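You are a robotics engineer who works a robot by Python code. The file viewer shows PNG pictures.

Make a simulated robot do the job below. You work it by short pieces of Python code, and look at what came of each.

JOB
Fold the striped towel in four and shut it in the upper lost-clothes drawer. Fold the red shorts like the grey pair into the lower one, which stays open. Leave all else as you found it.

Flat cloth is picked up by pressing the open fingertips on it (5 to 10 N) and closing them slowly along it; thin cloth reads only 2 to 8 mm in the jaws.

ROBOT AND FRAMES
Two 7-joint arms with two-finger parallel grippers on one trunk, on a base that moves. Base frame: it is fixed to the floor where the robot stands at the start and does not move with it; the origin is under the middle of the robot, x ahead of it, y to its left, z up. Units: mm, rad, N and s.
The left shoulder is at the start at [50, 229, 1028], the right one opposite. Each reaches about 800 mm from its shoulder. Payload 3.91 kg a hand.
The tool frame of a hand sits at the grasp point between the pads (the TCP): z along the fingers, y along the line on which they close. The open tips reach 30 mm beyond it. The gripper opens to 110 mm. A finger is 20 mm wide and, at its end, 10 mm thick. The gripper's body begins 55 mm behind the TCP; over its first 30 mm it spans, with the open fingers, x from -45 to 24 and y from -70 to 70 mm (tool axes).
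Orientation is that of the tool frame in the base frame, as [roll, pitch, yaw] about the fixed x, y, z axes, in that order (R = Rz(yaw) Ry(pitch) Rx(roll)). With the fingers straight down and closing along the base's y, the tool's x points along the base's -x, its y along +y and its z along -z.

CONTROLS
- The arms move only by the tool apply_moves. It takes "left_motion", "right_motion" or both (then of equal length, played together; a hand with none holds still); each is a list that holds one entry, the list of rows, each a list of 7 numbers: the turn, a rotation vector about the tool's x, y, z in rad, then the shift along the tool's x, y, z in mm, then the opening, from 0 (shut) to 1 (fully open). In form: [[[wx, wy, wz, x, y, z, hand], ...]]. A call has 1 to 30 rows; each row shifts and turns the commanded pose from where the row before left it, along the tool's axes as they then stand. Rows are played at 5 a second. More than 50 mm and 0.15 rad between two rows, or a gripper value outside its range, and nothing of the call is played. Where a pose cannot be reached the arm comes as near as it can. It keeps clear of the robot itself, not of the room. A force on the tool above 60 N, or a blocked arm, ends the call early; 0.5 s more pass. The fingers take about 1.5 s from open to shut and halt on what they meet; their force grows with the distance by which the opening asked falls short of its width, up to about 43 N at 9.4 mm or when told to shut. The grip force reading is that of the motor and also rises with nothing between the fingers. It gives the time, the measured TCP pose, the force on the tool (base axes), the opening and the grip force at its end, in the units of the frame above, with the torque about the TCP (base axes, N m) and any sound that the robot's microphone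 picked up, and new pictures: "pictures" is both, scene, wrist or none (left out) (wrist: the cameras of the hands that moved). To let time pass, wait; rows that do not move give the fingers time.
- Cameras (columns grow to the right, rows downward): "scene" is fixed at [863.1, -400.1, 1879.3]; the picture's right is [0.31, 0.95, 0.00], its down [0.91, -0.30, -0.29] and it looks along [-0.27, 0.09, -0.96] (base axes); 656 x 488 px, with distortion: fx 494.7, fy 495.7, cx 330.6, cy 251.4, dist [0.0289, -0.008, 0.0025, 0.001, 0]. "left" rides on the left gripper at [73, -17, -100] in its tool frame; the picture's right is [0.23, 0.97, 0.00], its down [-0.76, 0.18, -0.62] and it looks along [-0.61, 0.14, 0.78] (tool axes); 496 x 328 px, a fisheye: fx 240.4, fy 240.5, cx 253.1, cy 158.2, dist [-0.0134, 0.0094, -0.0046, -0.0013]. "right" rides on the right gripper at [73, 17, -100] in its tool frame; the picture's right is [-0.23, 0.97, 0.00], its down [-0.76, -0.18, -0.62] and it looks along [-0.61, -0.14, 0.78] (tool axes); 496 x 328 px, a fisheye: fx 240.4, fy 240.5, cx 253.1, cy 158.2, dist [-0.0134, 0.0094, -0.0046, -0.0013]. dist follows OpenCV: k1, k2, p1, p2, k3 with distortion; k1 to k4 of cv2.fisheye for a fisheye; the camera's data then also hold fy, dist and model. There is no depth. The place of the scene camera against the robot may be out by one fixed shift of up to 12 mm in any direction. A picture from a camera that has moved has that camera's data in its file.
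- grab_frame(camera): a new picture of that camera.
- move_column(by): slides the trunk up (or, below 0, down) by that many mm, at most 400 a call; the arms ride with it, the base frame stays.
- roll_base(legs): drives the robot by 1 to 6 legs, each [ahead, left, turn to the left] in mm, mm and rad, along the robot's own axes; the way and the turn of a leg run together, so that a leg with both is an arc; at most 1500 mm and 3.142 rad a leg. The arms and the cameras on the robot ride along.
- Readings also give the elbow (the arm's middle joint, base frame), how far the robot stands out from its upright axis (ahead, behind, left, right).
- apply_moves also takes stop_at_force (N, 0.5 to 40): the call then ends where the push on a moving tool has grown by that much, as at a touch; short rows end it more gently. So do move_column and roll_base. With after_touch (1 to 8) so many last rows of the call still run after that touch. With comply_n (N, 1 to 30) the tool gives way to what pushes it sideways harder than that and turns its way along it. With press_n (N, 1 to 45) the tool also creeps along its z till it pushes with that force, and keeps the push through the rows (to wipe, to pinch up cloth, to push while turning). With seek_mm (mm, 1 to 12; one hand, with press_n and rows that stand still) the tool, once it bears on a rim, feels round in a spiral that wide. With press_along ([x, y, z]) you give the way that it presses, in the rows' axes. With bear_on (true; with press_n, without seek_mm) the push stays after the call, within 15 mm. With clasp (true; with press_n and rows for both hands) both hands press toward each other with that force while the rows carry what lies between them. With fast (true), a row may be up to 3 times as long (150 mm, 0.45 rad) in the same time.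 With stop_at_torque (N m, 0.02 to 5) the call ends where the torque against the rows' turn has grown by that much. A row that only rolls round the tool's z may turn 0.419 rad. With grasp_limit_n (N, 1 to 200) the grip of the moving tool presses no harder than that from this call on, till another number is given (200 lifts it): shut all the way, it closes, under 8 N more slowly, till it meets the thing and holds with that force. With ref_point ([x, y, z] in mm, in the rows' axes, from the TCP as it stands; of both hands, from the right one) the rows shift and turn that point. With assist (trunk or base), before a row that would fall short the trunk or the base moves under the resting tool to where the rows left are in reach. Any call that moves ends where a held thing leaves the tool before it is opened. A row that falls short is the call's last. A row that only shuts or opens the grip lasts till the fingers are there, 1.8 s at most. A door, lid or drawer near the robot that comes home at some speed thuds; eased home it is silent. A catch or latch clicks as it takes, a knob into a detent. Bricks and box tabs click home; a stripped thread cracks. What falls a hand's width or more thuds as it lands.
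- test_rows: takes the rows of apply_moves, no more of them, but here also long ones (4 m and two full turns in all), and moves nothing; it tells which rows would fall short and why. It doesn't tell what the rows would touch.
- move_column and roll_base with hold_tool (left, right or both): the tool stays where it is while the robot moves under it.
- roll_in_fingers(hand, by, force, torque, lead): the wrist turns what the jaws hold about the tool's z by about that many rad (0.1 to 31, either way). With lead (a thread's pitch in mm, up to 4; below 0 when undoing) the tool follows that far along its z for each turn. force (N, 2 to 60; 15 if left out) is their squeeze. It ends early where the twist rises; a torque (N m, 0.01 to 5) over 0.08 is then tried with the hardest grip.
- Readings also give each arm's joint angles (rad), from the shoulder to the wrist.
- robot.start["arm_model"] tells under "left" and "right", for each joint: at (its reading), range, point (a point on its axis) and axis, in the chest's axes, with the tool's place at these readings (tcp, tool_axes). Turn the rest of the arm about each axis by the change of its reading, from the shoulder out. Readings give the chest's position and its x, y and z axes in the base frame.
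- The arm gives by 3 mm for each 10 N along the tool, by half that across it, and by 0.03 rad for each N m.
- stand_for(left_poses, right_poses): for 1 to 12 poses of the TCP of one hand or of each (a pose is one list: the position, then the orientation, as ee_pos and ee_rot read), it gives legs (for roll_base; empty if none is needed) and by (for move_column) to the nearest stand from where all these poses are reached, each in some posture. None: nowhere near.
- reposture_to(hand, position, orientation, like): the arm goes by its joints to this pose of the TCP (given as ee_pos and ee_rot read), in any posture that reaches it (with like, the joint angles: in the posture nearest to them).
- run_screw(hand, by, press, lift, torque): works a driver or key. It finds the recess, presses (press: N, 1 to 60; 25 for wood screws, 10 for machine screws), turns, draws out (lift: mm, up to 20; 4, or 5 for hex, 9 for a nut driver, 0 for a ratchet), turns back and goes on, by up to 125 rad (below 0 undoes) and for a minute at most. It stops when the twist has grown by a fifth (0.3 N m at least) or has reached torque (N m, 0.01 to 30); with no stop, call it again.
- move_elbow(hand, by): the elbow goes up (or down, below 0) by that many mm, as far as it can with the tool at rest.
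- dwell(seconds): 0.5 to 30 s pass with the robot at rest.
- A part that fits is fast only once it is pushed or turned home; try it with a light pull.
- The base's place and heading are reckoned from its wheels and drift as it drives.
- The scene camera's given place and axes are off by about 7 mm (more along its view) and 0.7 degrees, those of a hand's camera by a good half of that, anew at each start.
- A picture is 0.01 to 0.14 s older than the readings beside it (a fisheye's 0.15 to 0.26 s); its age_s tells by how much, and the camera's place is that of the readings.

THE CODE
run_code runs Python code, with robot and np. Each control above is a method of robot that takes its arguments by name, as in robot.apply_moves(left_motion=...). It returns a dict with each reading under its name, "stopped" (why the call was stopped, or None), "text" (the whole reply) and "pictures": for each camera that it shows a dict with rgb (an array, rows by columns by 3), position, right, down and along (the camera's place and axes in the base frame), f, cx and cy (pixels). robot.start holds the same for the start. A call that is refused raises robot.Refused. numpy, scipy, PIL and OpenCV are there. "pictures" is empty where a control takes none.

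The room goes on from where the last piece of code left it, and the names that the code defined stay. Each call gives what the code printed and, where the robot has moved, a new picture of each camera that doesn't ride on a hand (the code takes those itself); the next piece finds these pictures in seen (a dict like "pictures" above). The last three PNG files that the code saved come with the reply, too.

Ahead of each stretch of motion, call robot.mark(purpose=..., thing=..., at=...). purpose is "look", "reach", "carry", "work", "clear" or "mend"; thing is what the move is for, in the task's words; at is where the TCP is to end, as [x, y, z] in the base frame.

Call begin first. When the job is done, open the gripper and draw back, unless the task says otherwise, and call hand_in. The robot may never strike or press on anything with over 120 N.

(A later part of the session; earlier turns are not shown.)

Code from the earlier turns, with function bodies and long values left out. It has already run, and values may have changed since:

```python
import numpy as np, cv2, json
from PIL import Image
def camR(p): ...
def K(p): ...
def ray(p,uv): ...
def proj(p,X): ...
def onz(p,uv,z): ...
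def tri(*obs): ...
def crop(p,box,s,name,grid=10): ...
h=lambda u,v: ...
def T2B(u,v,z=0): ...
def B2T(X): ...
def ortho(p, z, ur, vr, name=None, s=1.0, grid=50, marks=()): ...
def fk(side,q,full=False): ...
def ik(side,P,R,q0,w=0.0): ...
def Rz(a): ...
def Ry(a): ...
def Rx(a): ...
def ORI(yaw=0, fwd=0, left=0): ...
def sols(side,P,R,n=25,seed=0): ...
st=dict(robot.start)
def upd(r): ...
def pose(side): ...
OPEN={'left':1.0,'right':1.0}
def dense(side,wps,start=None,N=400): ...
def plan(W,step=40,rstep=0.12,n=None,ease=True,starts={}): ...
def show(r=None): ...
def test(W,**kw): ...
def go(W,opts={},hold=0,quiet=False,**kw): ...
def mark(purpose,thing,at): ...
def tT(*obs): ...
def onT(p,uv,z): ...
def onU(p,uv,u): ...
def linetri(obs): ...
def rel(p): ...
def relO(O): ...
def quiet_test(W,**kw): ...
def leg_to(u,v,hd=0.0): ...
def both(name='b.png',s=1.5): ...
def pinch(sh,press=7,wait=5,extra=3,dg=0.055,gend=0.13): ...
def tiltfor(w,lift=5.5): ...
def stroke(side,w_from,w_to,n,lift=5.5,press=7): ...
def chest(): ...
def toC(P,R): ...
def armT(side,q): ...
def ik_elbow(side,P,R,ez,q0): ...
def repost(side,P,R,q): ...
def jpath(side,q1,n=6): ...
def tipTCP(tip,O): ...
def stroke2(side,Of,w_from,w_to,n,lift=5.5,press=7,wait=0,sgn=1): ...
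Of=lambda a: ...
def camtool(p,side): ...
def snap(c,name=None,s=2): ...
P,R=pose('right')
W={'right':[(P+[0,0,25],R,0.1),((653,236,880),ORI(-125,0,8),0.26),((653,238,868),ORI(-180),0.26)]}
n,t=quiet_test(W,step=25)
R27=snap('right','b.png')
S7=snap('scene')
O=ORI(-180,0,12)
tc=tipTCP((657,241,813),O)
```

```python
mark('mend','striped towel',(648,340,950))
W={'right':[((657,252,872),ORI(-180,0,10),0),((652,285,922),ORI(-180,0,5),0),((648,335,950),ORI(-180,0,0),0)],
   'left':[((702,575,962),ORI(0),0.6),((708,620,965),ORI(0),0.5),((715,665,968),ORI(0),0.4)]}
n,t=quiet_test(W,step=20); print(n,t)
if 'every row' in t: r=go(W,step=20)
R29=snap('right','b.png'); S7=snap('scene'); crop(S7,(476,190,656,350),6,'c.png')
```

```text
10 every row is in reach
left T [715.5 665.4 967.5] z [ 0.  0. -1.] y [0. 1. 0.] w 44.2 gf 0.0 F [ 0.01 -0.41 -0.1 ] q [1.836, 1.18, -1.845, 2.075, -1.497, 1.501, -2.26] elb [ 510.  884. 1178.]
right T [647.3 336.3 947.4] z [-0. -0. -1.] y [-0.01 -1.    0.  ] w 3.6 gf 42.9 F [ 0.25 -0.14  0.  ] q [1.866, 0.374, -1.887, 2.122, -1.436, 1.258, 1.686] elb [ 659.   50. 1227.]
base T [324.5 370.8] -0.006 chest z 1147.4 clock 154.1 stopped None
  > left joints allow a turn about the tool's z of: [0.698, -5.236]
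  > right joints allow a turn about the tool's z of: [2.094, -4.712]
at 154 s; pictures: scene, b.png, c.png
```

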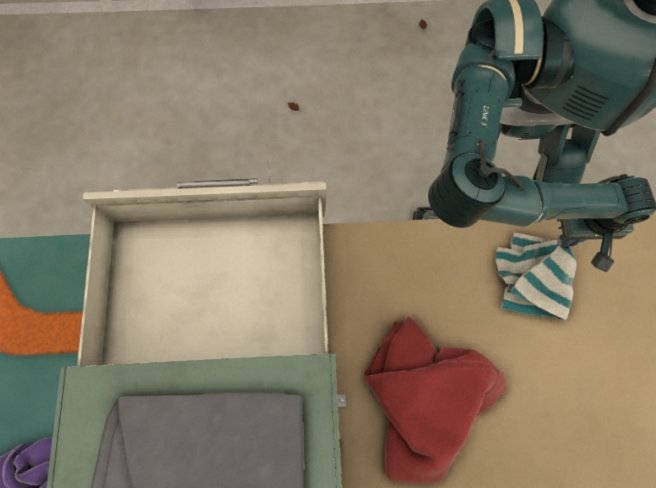

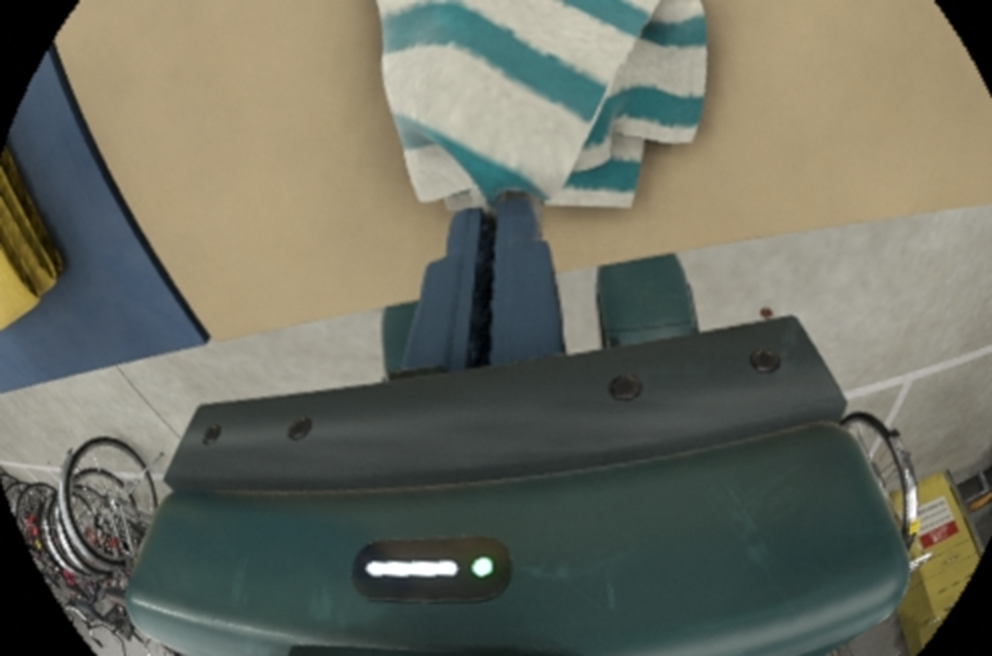

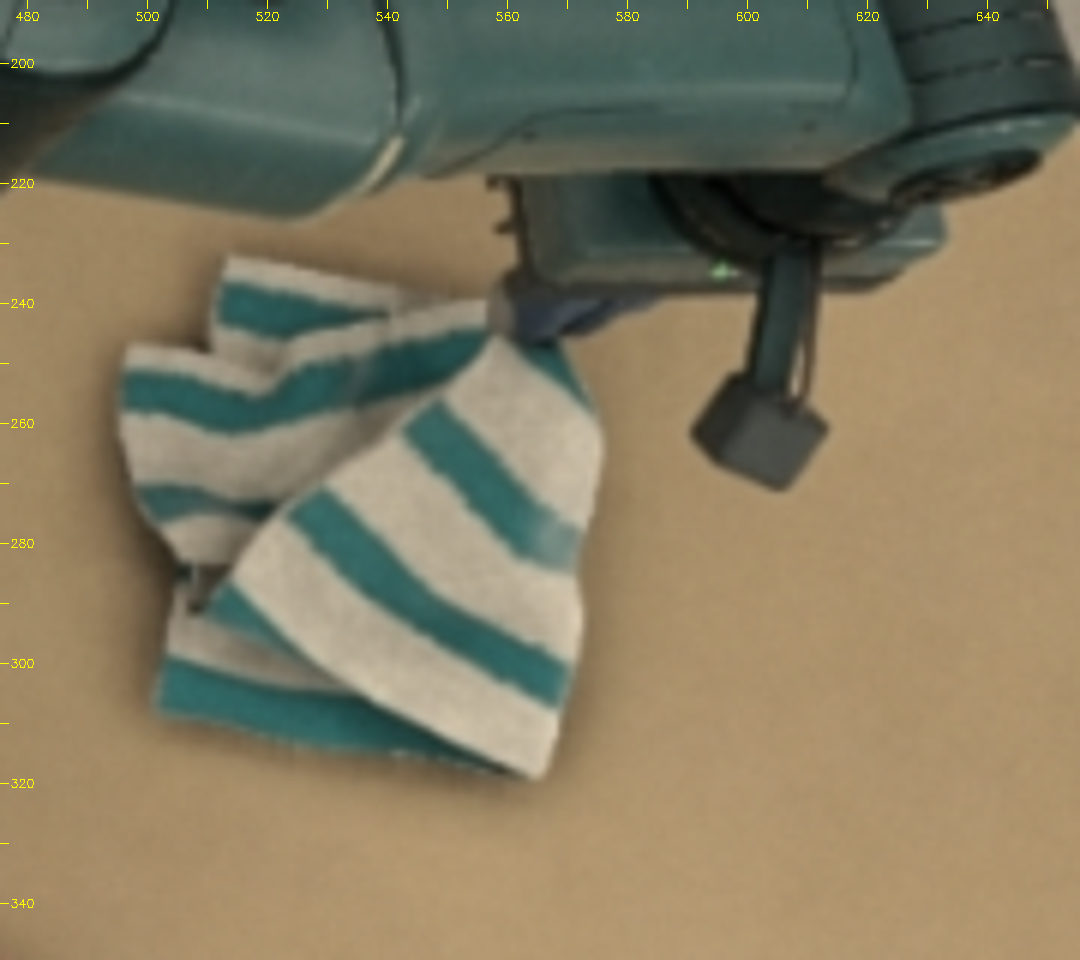

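```python
mark('mend','striped towel',(635,490,845))
W={'right':[((645,400,940),ORI(-180,0,-5),0),((638,462,895),ORI(-180,0,-12),0),((635,492,846),ORI(-180,0,-15),0)],
   'left':[((718,680,968),ORI(20),0.35),((722,710,968),ORI(45),0.3),((725,730,968),ORI(70),0.27)]}
n,t=quiet_test(W,step=22); print(n,t)
if 'every row' in t: r=go(W,step=22)
R30=snap('right','b.png'); S7=snap('scene'); crop(S7,(476,190,656,350),6,'c.png')
```

```text
13 every row is in reach
left T [724.8 729.3 967.8] z [-0. -0. -1.] y [-0.94  0.34  0.  ] w 31.1 gf 0.1 F [-0.11 -0.34 -0.2 ] q [1.901, 1.299, -1.908, 1.969, -1.491, 1.518, -1.26] elb [ 476.  898. 1171.]
right T [635.1 491.9 845.5] z [-0.   -0.26 -0.97] y [ 0.   -0.97  0.26] w 3.5 gf 42.8 F [-0.25  0.14  0.5 ] q [1.607, -0.339, -1.979, 1.431, -1.426, 1.415, 1.723] elb [ 662.  265. 1147.]
base T [324.5 370.8] -0.006 chest z 1144.6 clock 157.2 stopped None
  > left joints allow a turn about the tool's z of: [1.745, -4.189]
  > right joints allow a turn about the tool's z of: [1.222, -4.712]
at 157 s; pictures: scene, b.png, c.png
```

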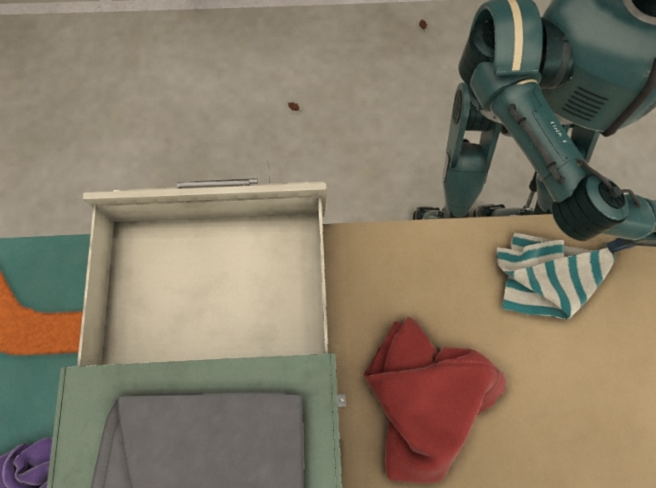

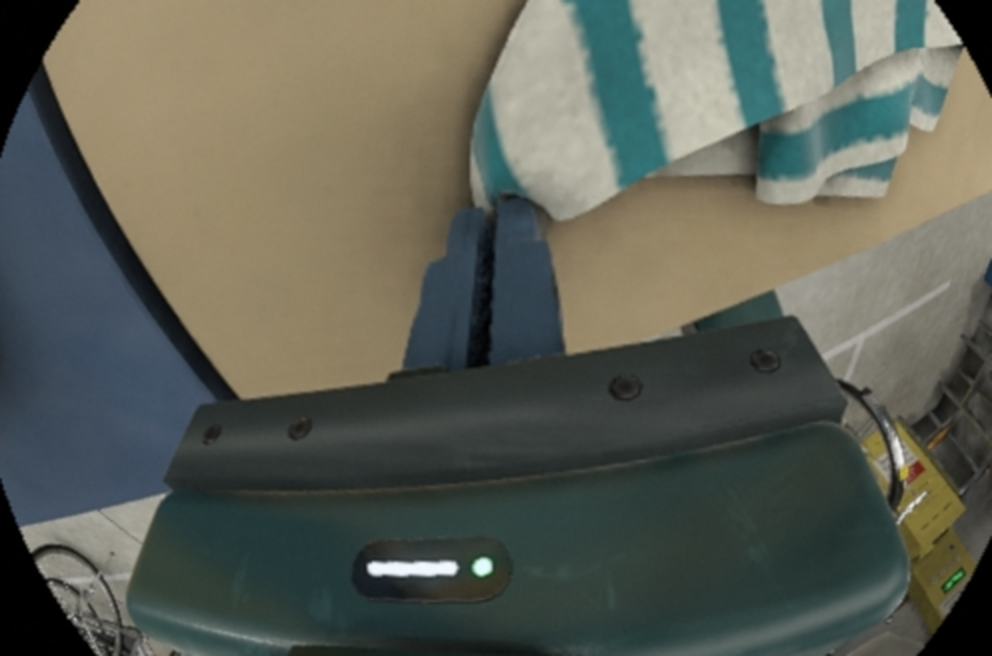

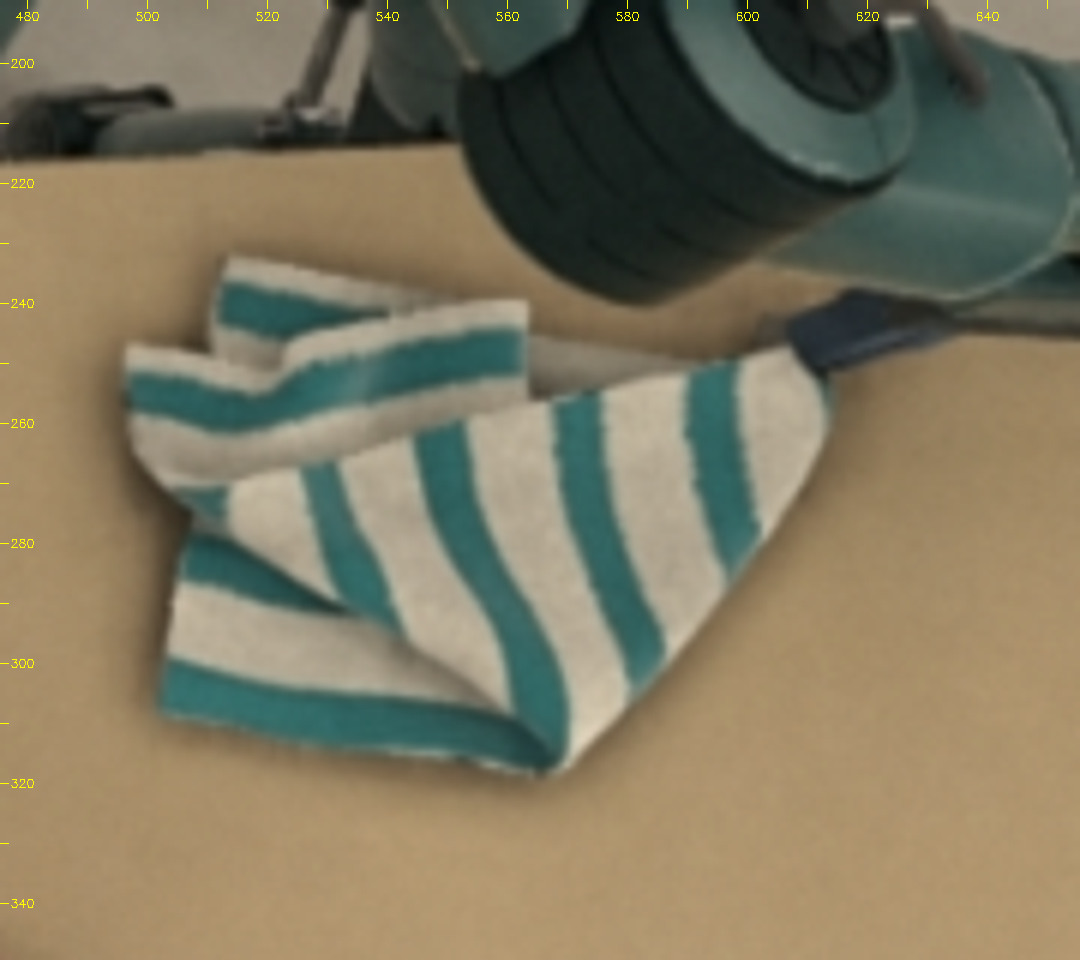

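```python
P,R=pose('right'); PL,RL=pose('left')
mark('mend','striped towel',(640,247,845))
W={'right':[(P+[0,3,6],R,0.28),((636,480,890),ORI(-180,0,-8),0.28),((638,350,905),ORI(-180),0.28),((640,250,880),ORI(-180),0.28)],
   'left':[(PL+[0,-1,0],ORI(75),0.28),(PL+[-5,-15,0],ORI(85),0.28),((690,630,940),ORI(90),0.28),((650,500,890),ORI(90),0.28)]}
n,t=quiet_test(W,step=30); print(n,t)
if 'every row' in t: r=go(W,step=30)
L31,R31=both(); S7=snap('scene')
a=ortho(L31,808,(560,760),(380,580),s=3.5,grid=25); b=ortho(R31,808,(560,760),(160,360),s=3.5,grid=25)
Image.fromarray(np.hstack([a,b])).save('a.png')
```

```text
15 every row is in reach
left T [649.5 500.5 890.1] z [ 0.01 -0.   -1.  ] y [-1.    0.   -0.01] w 31.1 gf 0.1 F [ 0.02  0.32 -0.3 ] q [1.66, 0.698, -1.918, 2.251, -1.71, 1.304, -0.009] elb [ 626.  789. 1162.]
right T [640.  250.6 880.7] z [ 0. -0. -1.] y [ 0. -1.  0.] w 30.4 gf 0.0 F [ 0.22 -0.04  0.4 ] q [1.756, 0.648, -2.058, 2.267, -1.703, 1.192, 1.602] elb [ 629.  -27. 1185.]
base T [324.5 370.8] -0.006 chest z 1146.6 clock 160.7 stopped None
  > left joints allow a turn about the tool's z of: [2.967, -2.967]
  > right joints allow a turn about the tool's z of: [1.396, -4.538]
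at 161 s; pictures: scene, b.png, a.png
```

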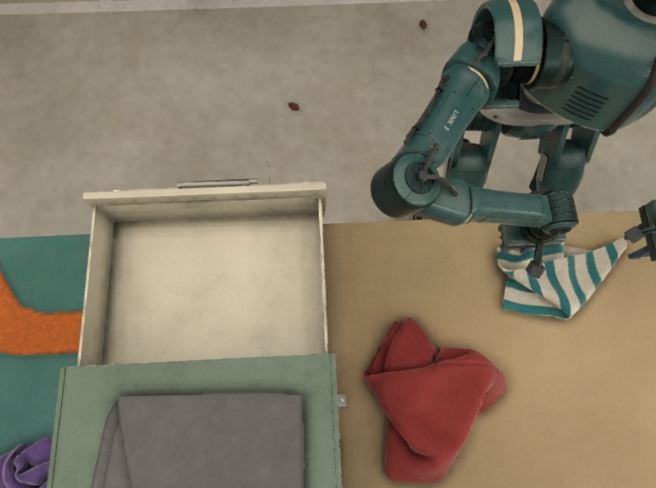

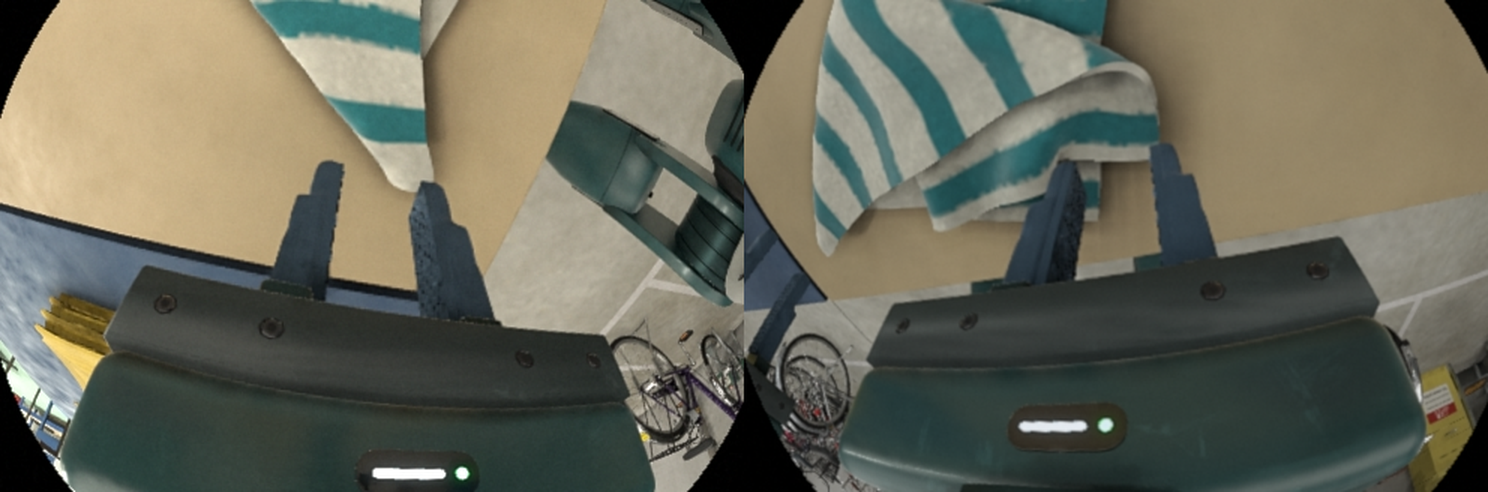

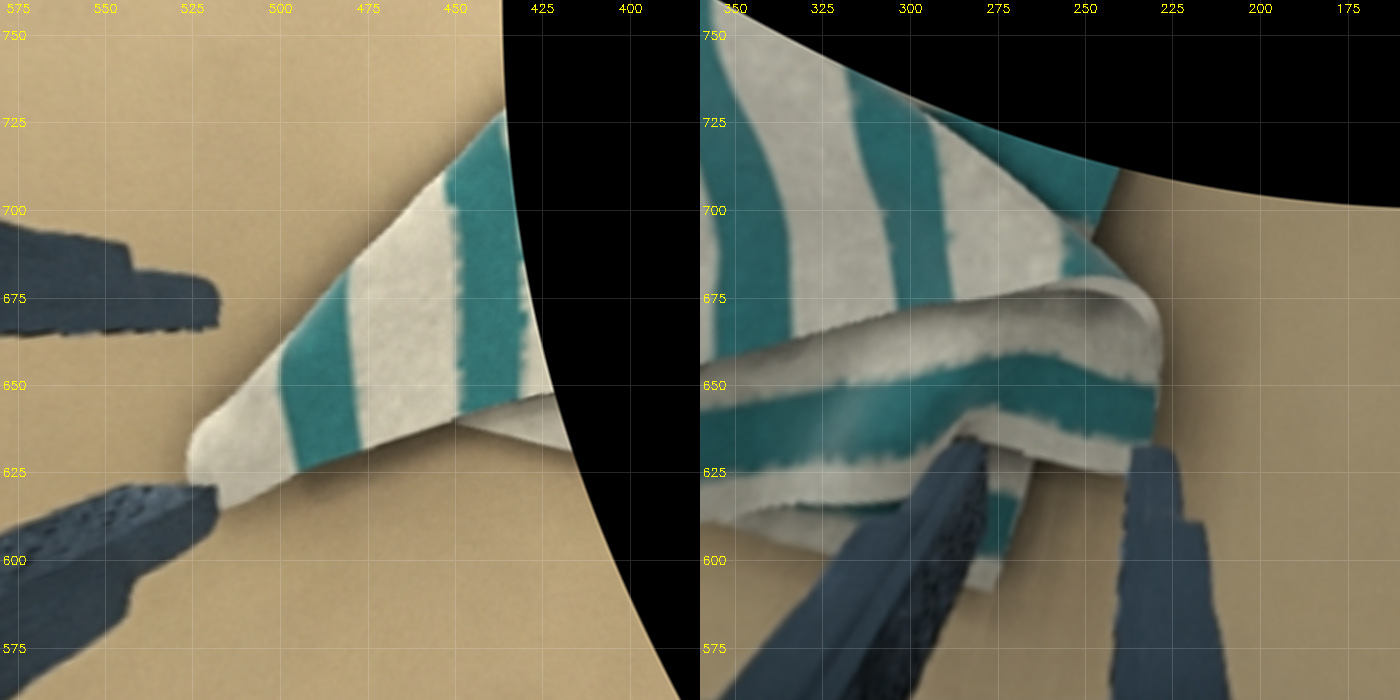

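```python
O=ORI(-180,0,10); tc=tipTCP((637,250,811),O)
W={'right':[(tc+[0,0,22],O,0.22),(tc+[0,0,2],O,0.22)],'left':[((640,503,865),ORI(90),0.46),((640,503,838),ORI(90),0.46)]}
n,t=quiet_test(W,step=15); print(n,t)
if 'every row' in t:
    mark('mend','striped towel',tc)
    r=go(W,step=15,quiet=True)
    pinch({'right':(0,8,0),'left':(0,0,0)},press=7,dg=0.06,gend=0.11,wait=6)
L32,R32=both()
```

```text
6 every row is in reach
left T [641.1 502.1 833.8] z [ 0. -0. -1.] y [-1. -0. -0.] w 6.2 gf 7.1 F [ 1.58 -1.23  6.7 ] q [1.546, 0.67, -2.019, 2.211, -1.878, 1.215, 0.035] elb [ 631.  783. 1133.]
right T [637.6 253.1 837.4] z [ 0.    0.18 -0.98] y [ 0.   -0.98 -0.18] w 0.0 gf 1.3 F [ 0.01 -1.55  6.6 ] q [1.613, 0.75, -2.1, 2.25, -1.88, 0.991, 1.552] elb [ 612.  -54. 1148.]
base T [324.5 370.8] -0.006 chest z 1147.8 clock 176.1 stopped None
  > left joints allow a turn about the tool's z of: [3.142, -3.142]
  > right joints allow a turn about the tool's z of: [1.571, -4.712]
at 176 s; pictures: scene, b.png
```

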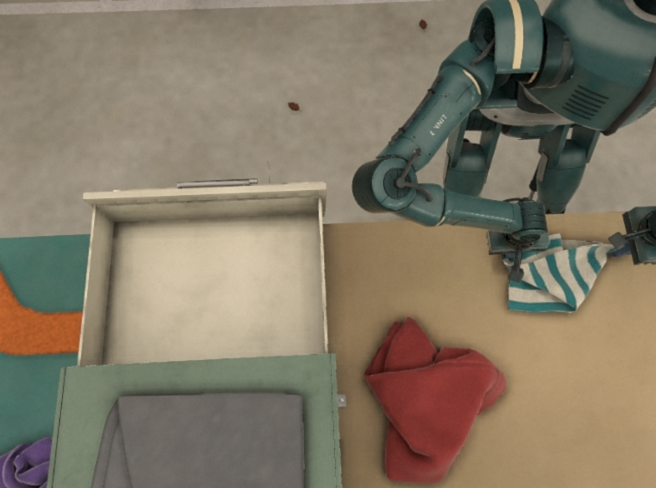

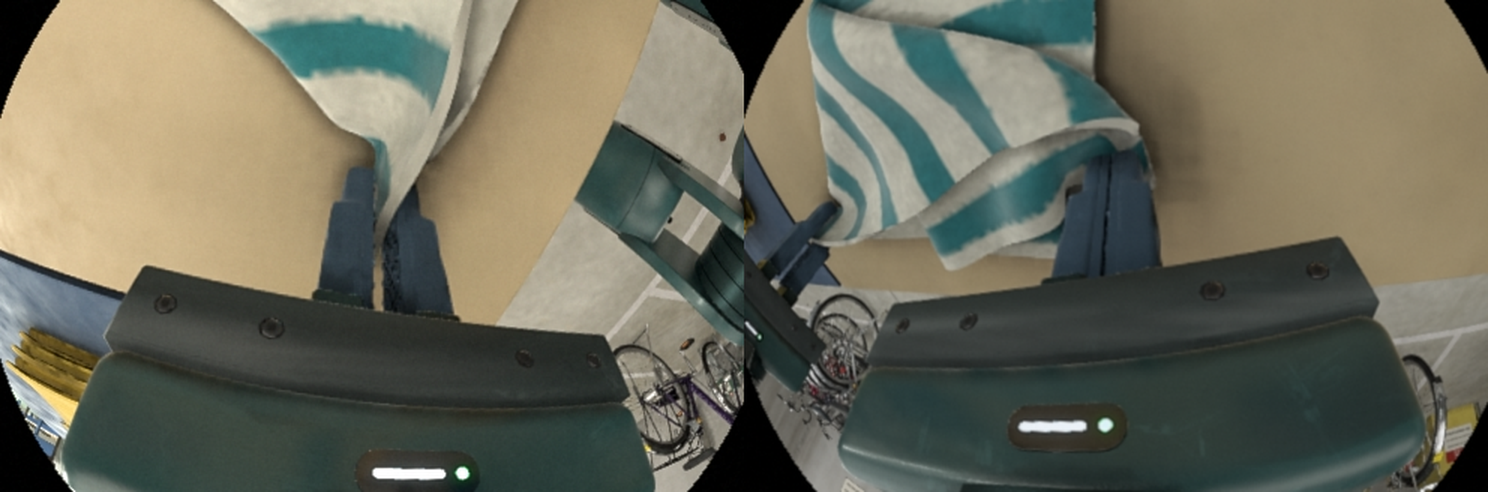

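```python
P,R=pose('right')
r=go({'right':[(P+[0,-3,18],R,0.1),((640,245,880),ORI(-180),0.3)]},step=18)
R33=snap('right','b.png'); ortho(R33,808,(560,760),(160,360),'a.png',s=4,grid=25); S7=snap('scene'); crop(S7,(476,190,656,350),6,'c.png')
```

```text
left T [641.1 502.1 833.8] z [ 0. -0. -1.] y [-1. -0. -0.] w 6.2 gf 7.0 F [ 1.65 -1.11  6.5 ] q [1.548, 0.67, -2.019, 2.211, -1.878, 1.215, 0.035] elb [ 631.  782. 1133.]
right T [639.9 245.2 878.1] z [-0. -0. -1.] y [ 0. -1.  0.] w 32.8 gf 0.1 F [ 0.15 -0.17  0.3 ] q [1.731, 0.672, -2.051, 2.267, -1.719, 1.203, 1.59] elb [ 625.  -33. 1179.]
base T [324.5 370.8] -0.006 chest z 1147.9 clock 177.4 stopped None
  > right joints allow a turn about the tool's z of: [1.396, -4.538]
at 177 s; pictures: scene, b.png, a.png, c.png
```

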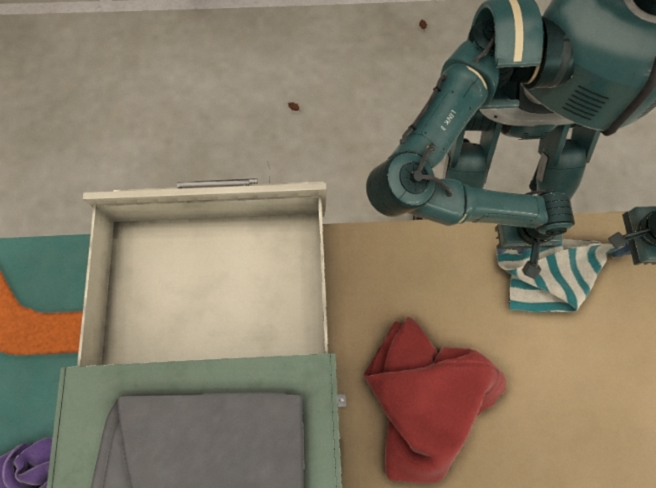

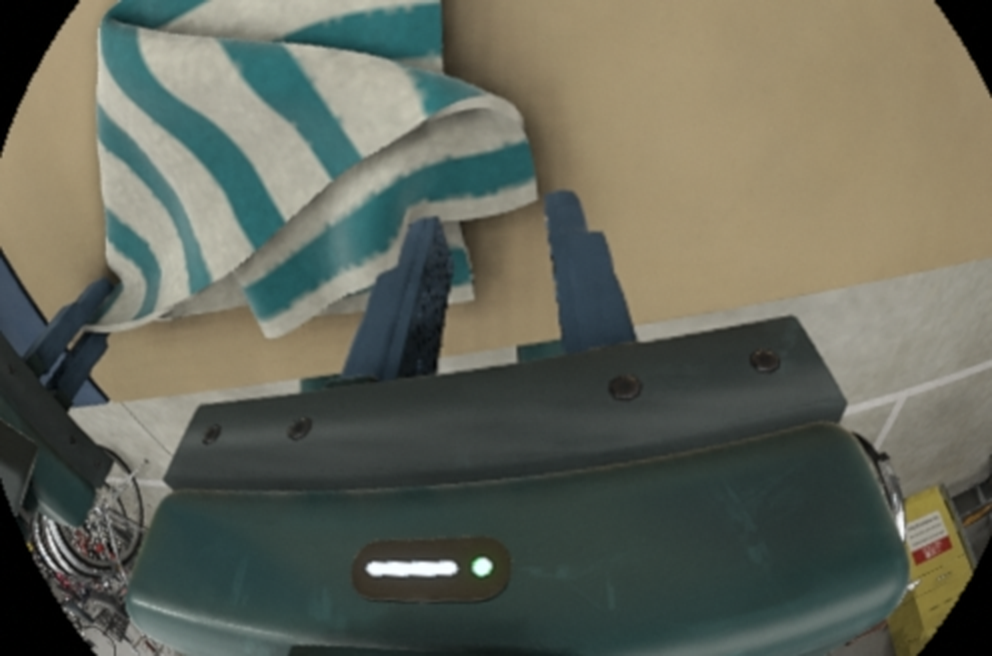

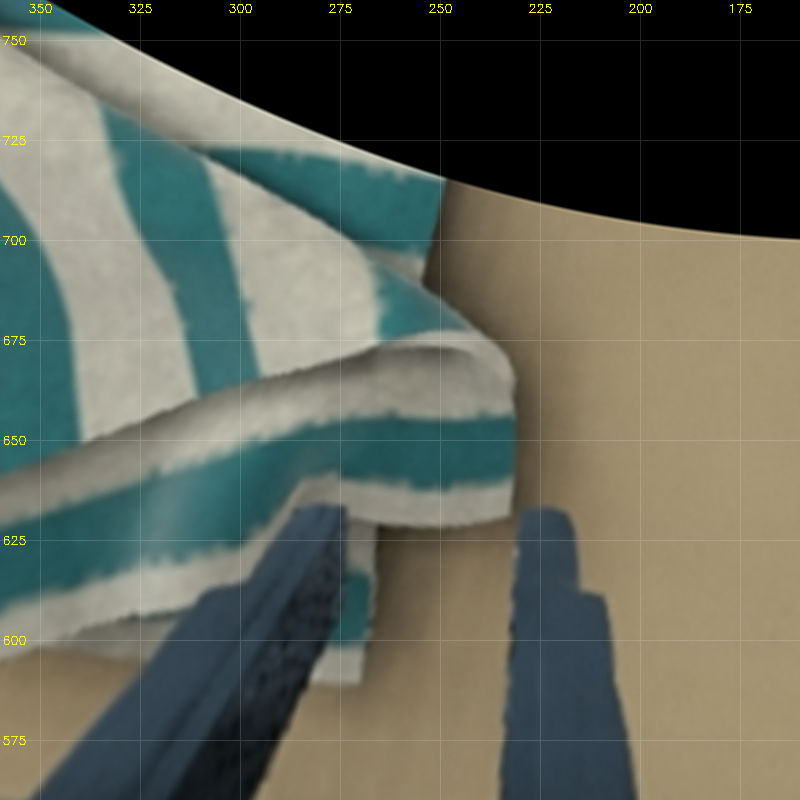

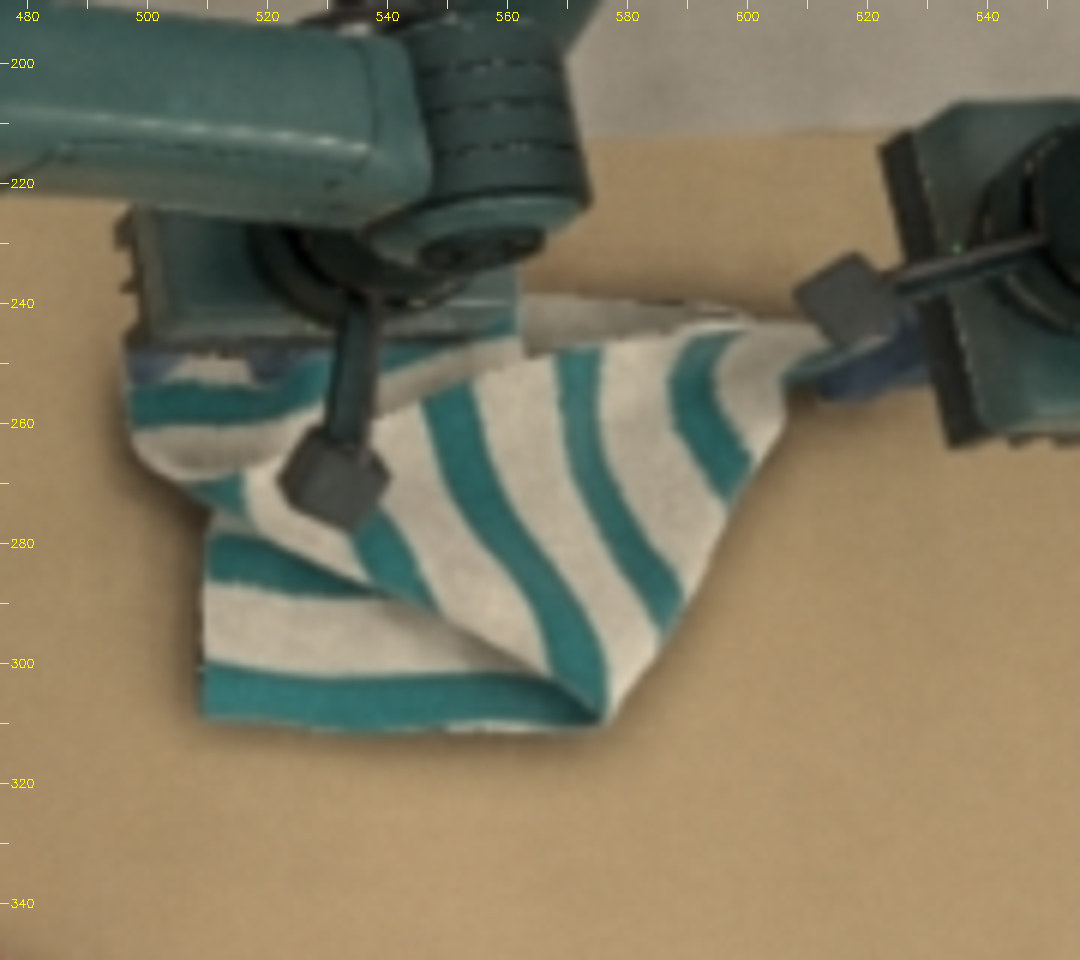

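```python
O=ORI(-180,0,15); tc=np.array([641,235,807.])-O@np.array([0,29,30]); print(tc)
mark('mend','striped towel',tc)
r=go({'right':[(tc+[0,0,15],O,0.36),(tc,O,0.36)]},step=15,quiet=True)
r=upd(robot.apply_moves(right_motion=[[[0,0,0,0,0,0,0.36]]*5],press_n=6,bear_on=True)); print(st['right_contact_force'],pose('right')[0],np.round(B2T(st['right_elbow'])))
PL,RL=pose('left')
r=go({'left':[(PL+[0,8,14],RL,0),(PL+[0,70,22],RL,0)]},step=15)
L34,R34=both(); ortho(R34,808,(560,760),(160,360),'a.png',s=4,grid=25);
```

```text
[641.   255.25 843.48]
[0.5, -0.3, 4.5] [640.73 255.95 841.1 ] [ 601.  -66. 1143.]
left T [640.3 573.3 853.1] z [-0.01 -0.   -1.  ] y [-1.   -0.    0.01] w 5.8 gf 4.6 F [-0.04 -1.77 -0.5 ] q [1.618, 0.951, -2.049, 2.295, -1.847, 1.229, -0.18] elb [ 573.  845. 1149.]
right T [640.7 257.2 840.4] z [-0.    0.26 -0.97] y [ 0.   -0.97 -0.26] w 38.9 gf 0.0 F [0.51 1.17 4.7 ] q [1.583, 0.803, -2.073, 2.244, -1.864, 0.927, 1.484] elb [ 602.  -65. 1143.]
base T [324.5 370.8] -0.006 chest z 1149.1 clock 181.8 stopped None
  > left joints allow a turn about the tool's z of: [2.793, -3.142]
at 182 s; pictures: scene, b.png, a.png
```

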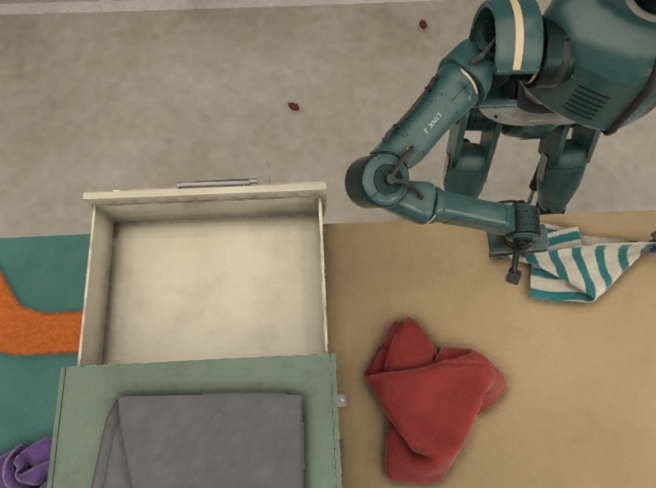

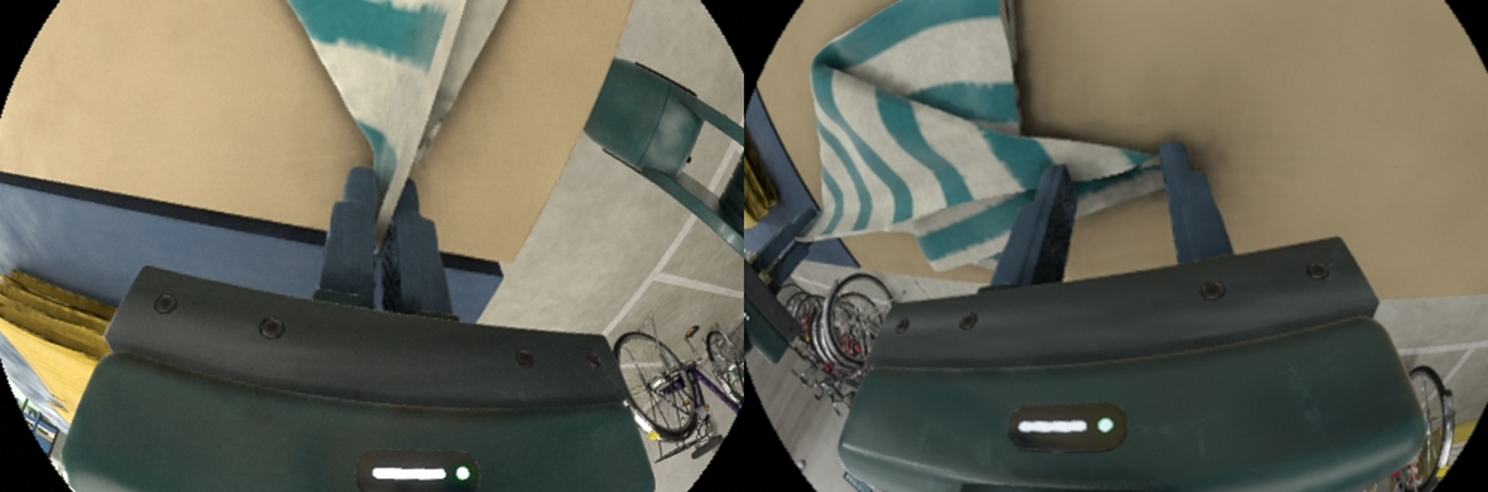

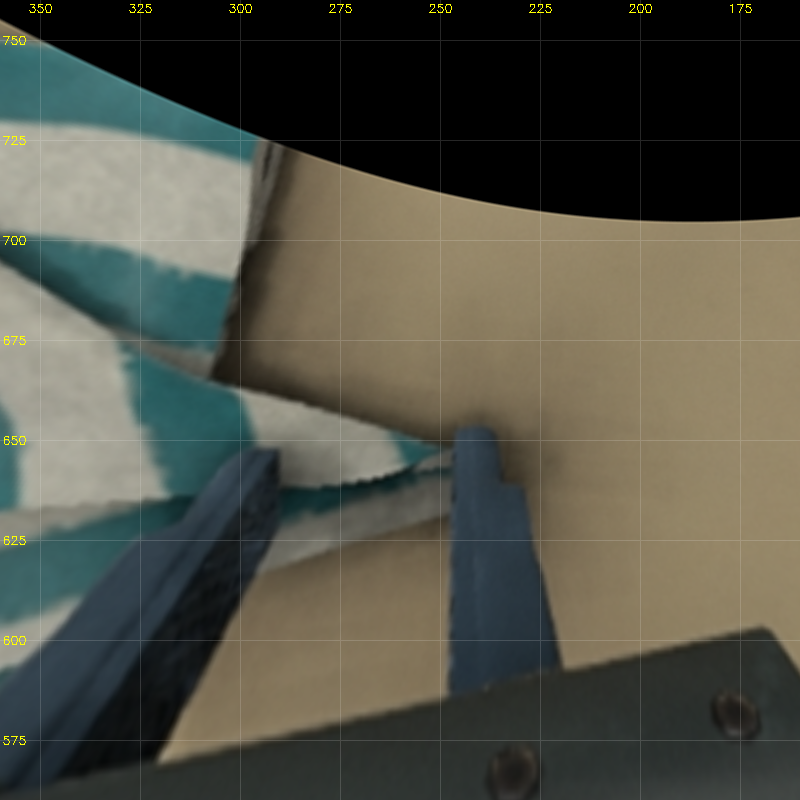

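```python
r=upd(robot.apply_moves(left_motion=[[[0]*7]*2],grasp_limit_n=35)); print(st['left_grip_width'],st['left_grip_force'],st['clock'])
P,R=pose('right'); PL,RL=pose('left')
W={'right':[(P+[0,0,22],R,0.4),((640,258,880),ORI(-135,0,5),0.46),((639,260,868),ORI(-90),0.48)],
   'left':[(PL+[0,-2,0],RL,0),(PL+[0,-4,0],RL,0),(PL+[0,-5,0],RL,0)]}
n,t=quiet_test(W,step=20); print(n,t)
if 'every row' in t: r=go(W,step=20)
L35,R35=both(); ortho(R35,810,(560,760),(160,360),'a.png',s=4,grid=25);
```

```text
4.1 36.7 182.4
18 every row is in reach
left T [640.3 568.1 852.2] z [-0.  0. -1.] y [-1.  0.  0.] w 4.1 gf 37.2 F [ 0.03 -0.1  -0.3 ] q [1.621, 0.927, -2.056, 2.292, -1.847, 1.222, -0.162] elb [ 578.  842. 1151.]
right T [639.3 258.9 865.9] z [-0.  0. -1.] y [ 1. -0. -0.] w 52.9 gf 0.1 F [0.07 0.12 0.6 ] q [1.754, 0.585, -2.122, 2.236, -1.728, 1.122, 0.07] elb [ 639.  -11. 1188.]
base T [324.5 370.8] -0.006 chest z 1149.6 clock 186.4 stopped None
  > left joints allow a turn about the tool's z of: [2.967, -3.142]
  > right joints allow a turn about the tool's z of: [2.967, -2.967]
at 186 s; pictures: scene, b.png, a.png
```

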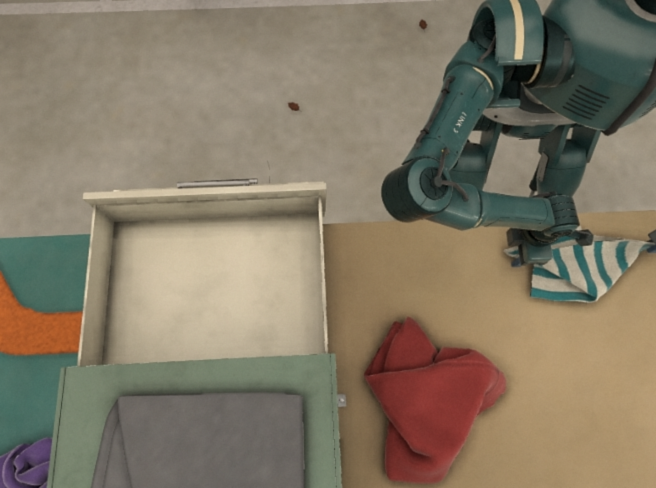

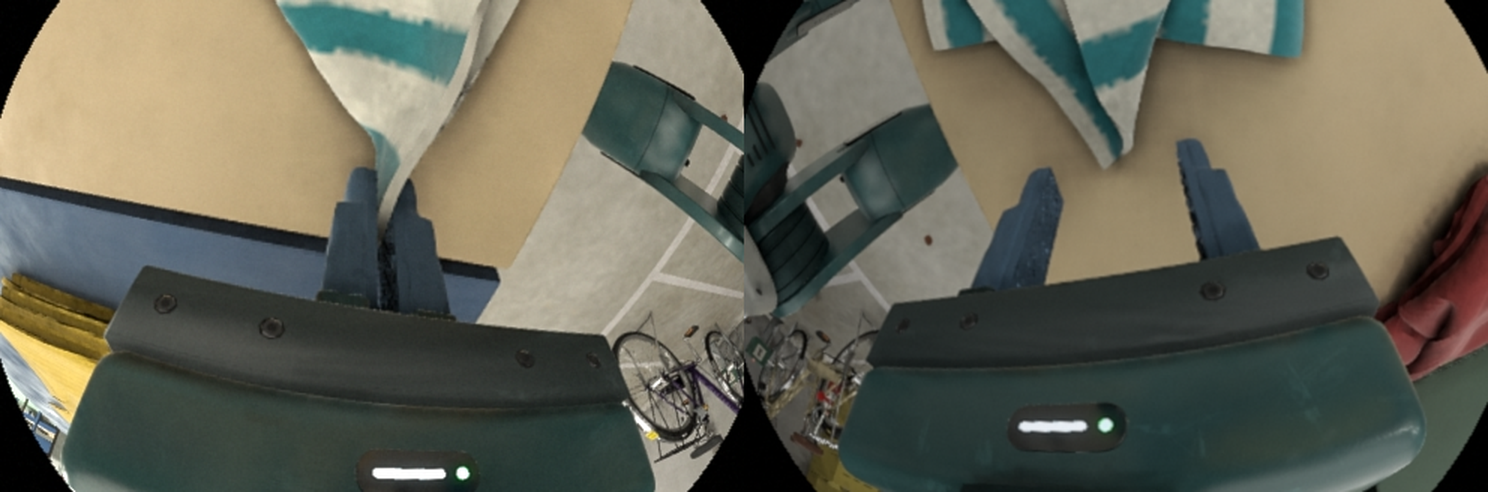

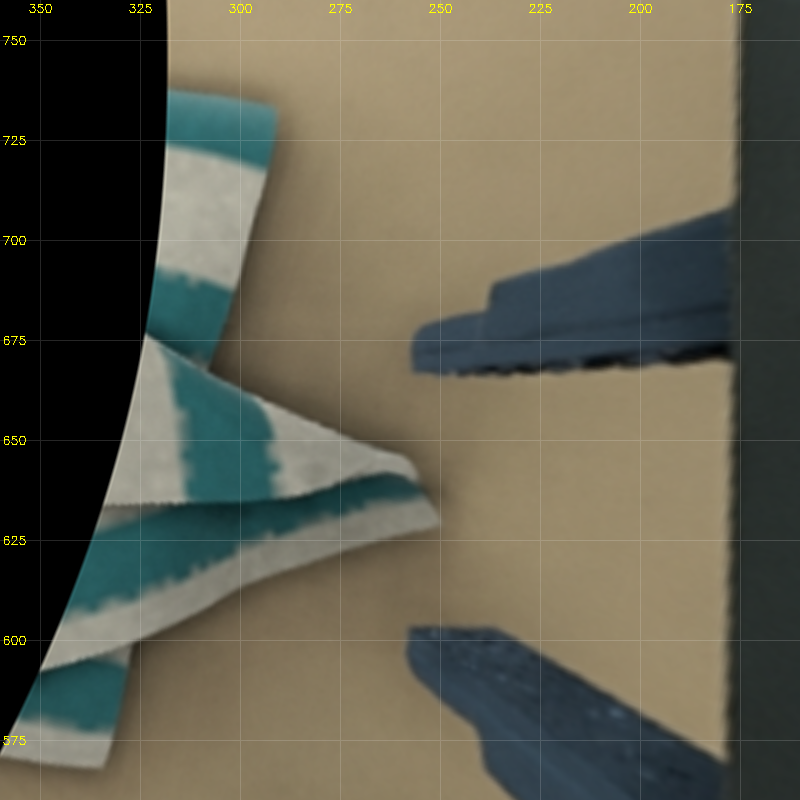

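```python
def pinch(sh,press=7,wait=5,extra=3,dg=0.06,gend=0.19,limit=36):
    M={}; n=max(1,int(np.floor(min((OPEN[s_]-gend)/dg for s_ in sh))))
    for s_,d in sh.items():
        P,R=pose(s_); g0=OPEN[s_]; dl=R.T@np.array(d,float)
        gs=[g0+(gend-g0)*(i+1)/n for i in range(n)]+[0.0]; rows=[[0,0,0,0,0,0,g0]]*wait; gp=g0
        for g in gs:
            f=(gp-max(g,0.06))/(g0-0.06); gp=g
            rows.append([0,0,0,float(dl[0]*f),float(dl[1]*f),0,float(g)])
        M[s_+'_motion']=[rows+[[0,0,0,0,0,0,0]]*extra]; OPEN[s_]=0
    r=upd(robot.apply_moves(**M,press_n=press))
    for s_ in sh:
        if st[s_+'_grip_force']<25:
            print('firming',s_,st[s_+'_grip_width'],st[s_+'_grip_force'])
            LIM[s_]=35 if LIM[s_]!=35 else 37
            r=upd(robot.apply_moves(**{s_+'_motion':[[[0]*7]*2]},grasp_limit_n=LIM[s_]))
    show(r); return r
LIM={'left':35,'right':200}
r=go({'right':[((637,267,840),ORI(-90),0.48)]},step=15,quiet=True)
pinch({'right':(0,0,0)},press=4,wait=3,dg=0.09)
L36,R36=both()
```

```text
left T [640.2 568.1 852.2] z [-0.  0. -1.] y [-1.  0.  0.] w 4.1 gf 36.9 F [-0.04 -0.22 -0.4 ] q [1.621, 0.927, -2.056, 2.292, -1.845, 1.222, -0.162] elb [ 578.  842. 1150.]
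right T [636.4 267.6 831.8] z [ 0.  0. -1.] y [ 1. -0.  0.] w 4.0 gf 42.7 F [ 0.06 -0.61  3.6 ] q [1.679, 0.522, -2.169, 2.192, -1.833, 1.077, 0.134] elb [ 650.    5. 1168.]
base T [324.5 370.8] -0.006 chest z 1149.3 clock 195.7 stopped None
  > right joints allow a turn about the tool's z of: [2.967, -3.142]
at 196 s; pictures: scene, b.png
```

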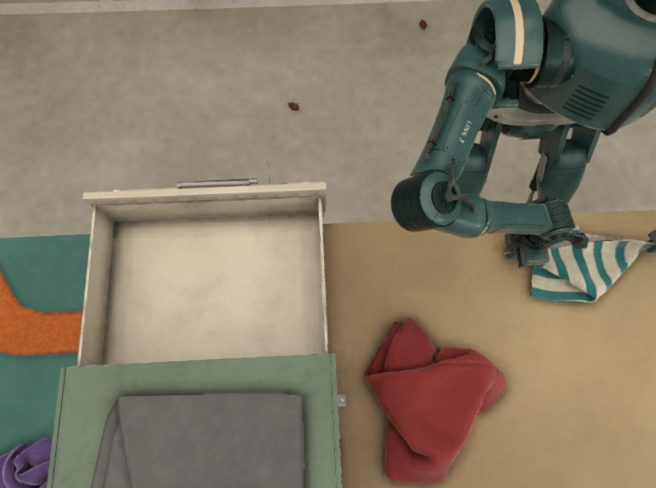

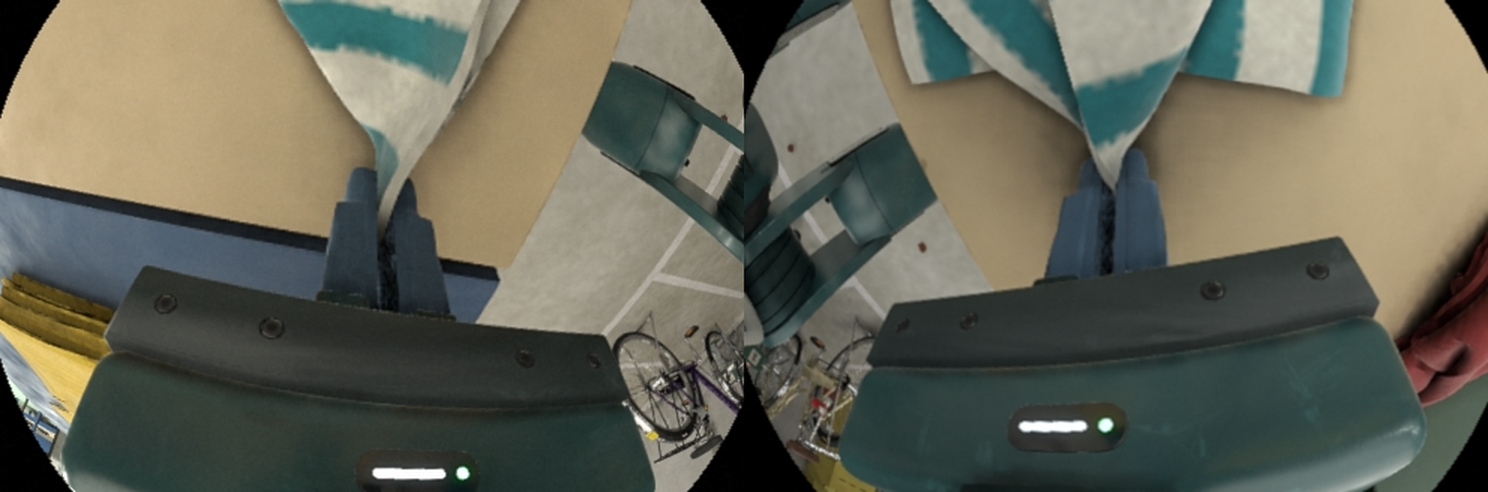

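```python
mark('mend','striped towel',(670,246,1150))
W={'right':[((642,262,900),ORI(-90),0),((660,250,1030),ORI(-90),0),((670,246,1150),ORI(-90),0)],
   'left':[((644,565,905),ORI(90),0),((660,560,1028),ORI(90),0),((670,558,1148),ORI(90),0)]}
n,t=quiet_test(W,step=25); print(n,t)
if 'every row' in t: r=go(W,step=25,hold=3)
L37,R37=both(); S8=snap('scene'); crop(S8,(476,150,656,350),5,'c.png')
```

```text
16 every row is in reach
left T [ 668.8  557.5 1148.1] z [ 0. -0. -1.] y [-1.  0. -0.] w 4.1 gf 37.5 F [-0.08 -0.85 -0.4 ] q [2.19, 0.869, -1.625, 2.051, -1.019, 1.751, -0.346] elb [ 553.  828. 1274.]
right T [ 670.8  247.1 1149.2] z [-0.01 -0.01 -1.  ] y [ 1.   -0.   -0.01] w 4.0 gf 43.1 F [0.14 0.25 0.1 ] q [2.257, 0.679, -1.709, 1.984, -0.963, 1.646, -0.284] elb [ 572.  -33. 1308.]
base T [324.5 370.8] -0.006 chest z 1150.1 clock 199.6 stopped None
  > left joints allow a turn about the tool's z of: [2.793, -3.665]
  > right joints allow a turn about the tool's z of: [3.84, -2.793]
at 201 s; pictures: scene, b.png, c.png
```

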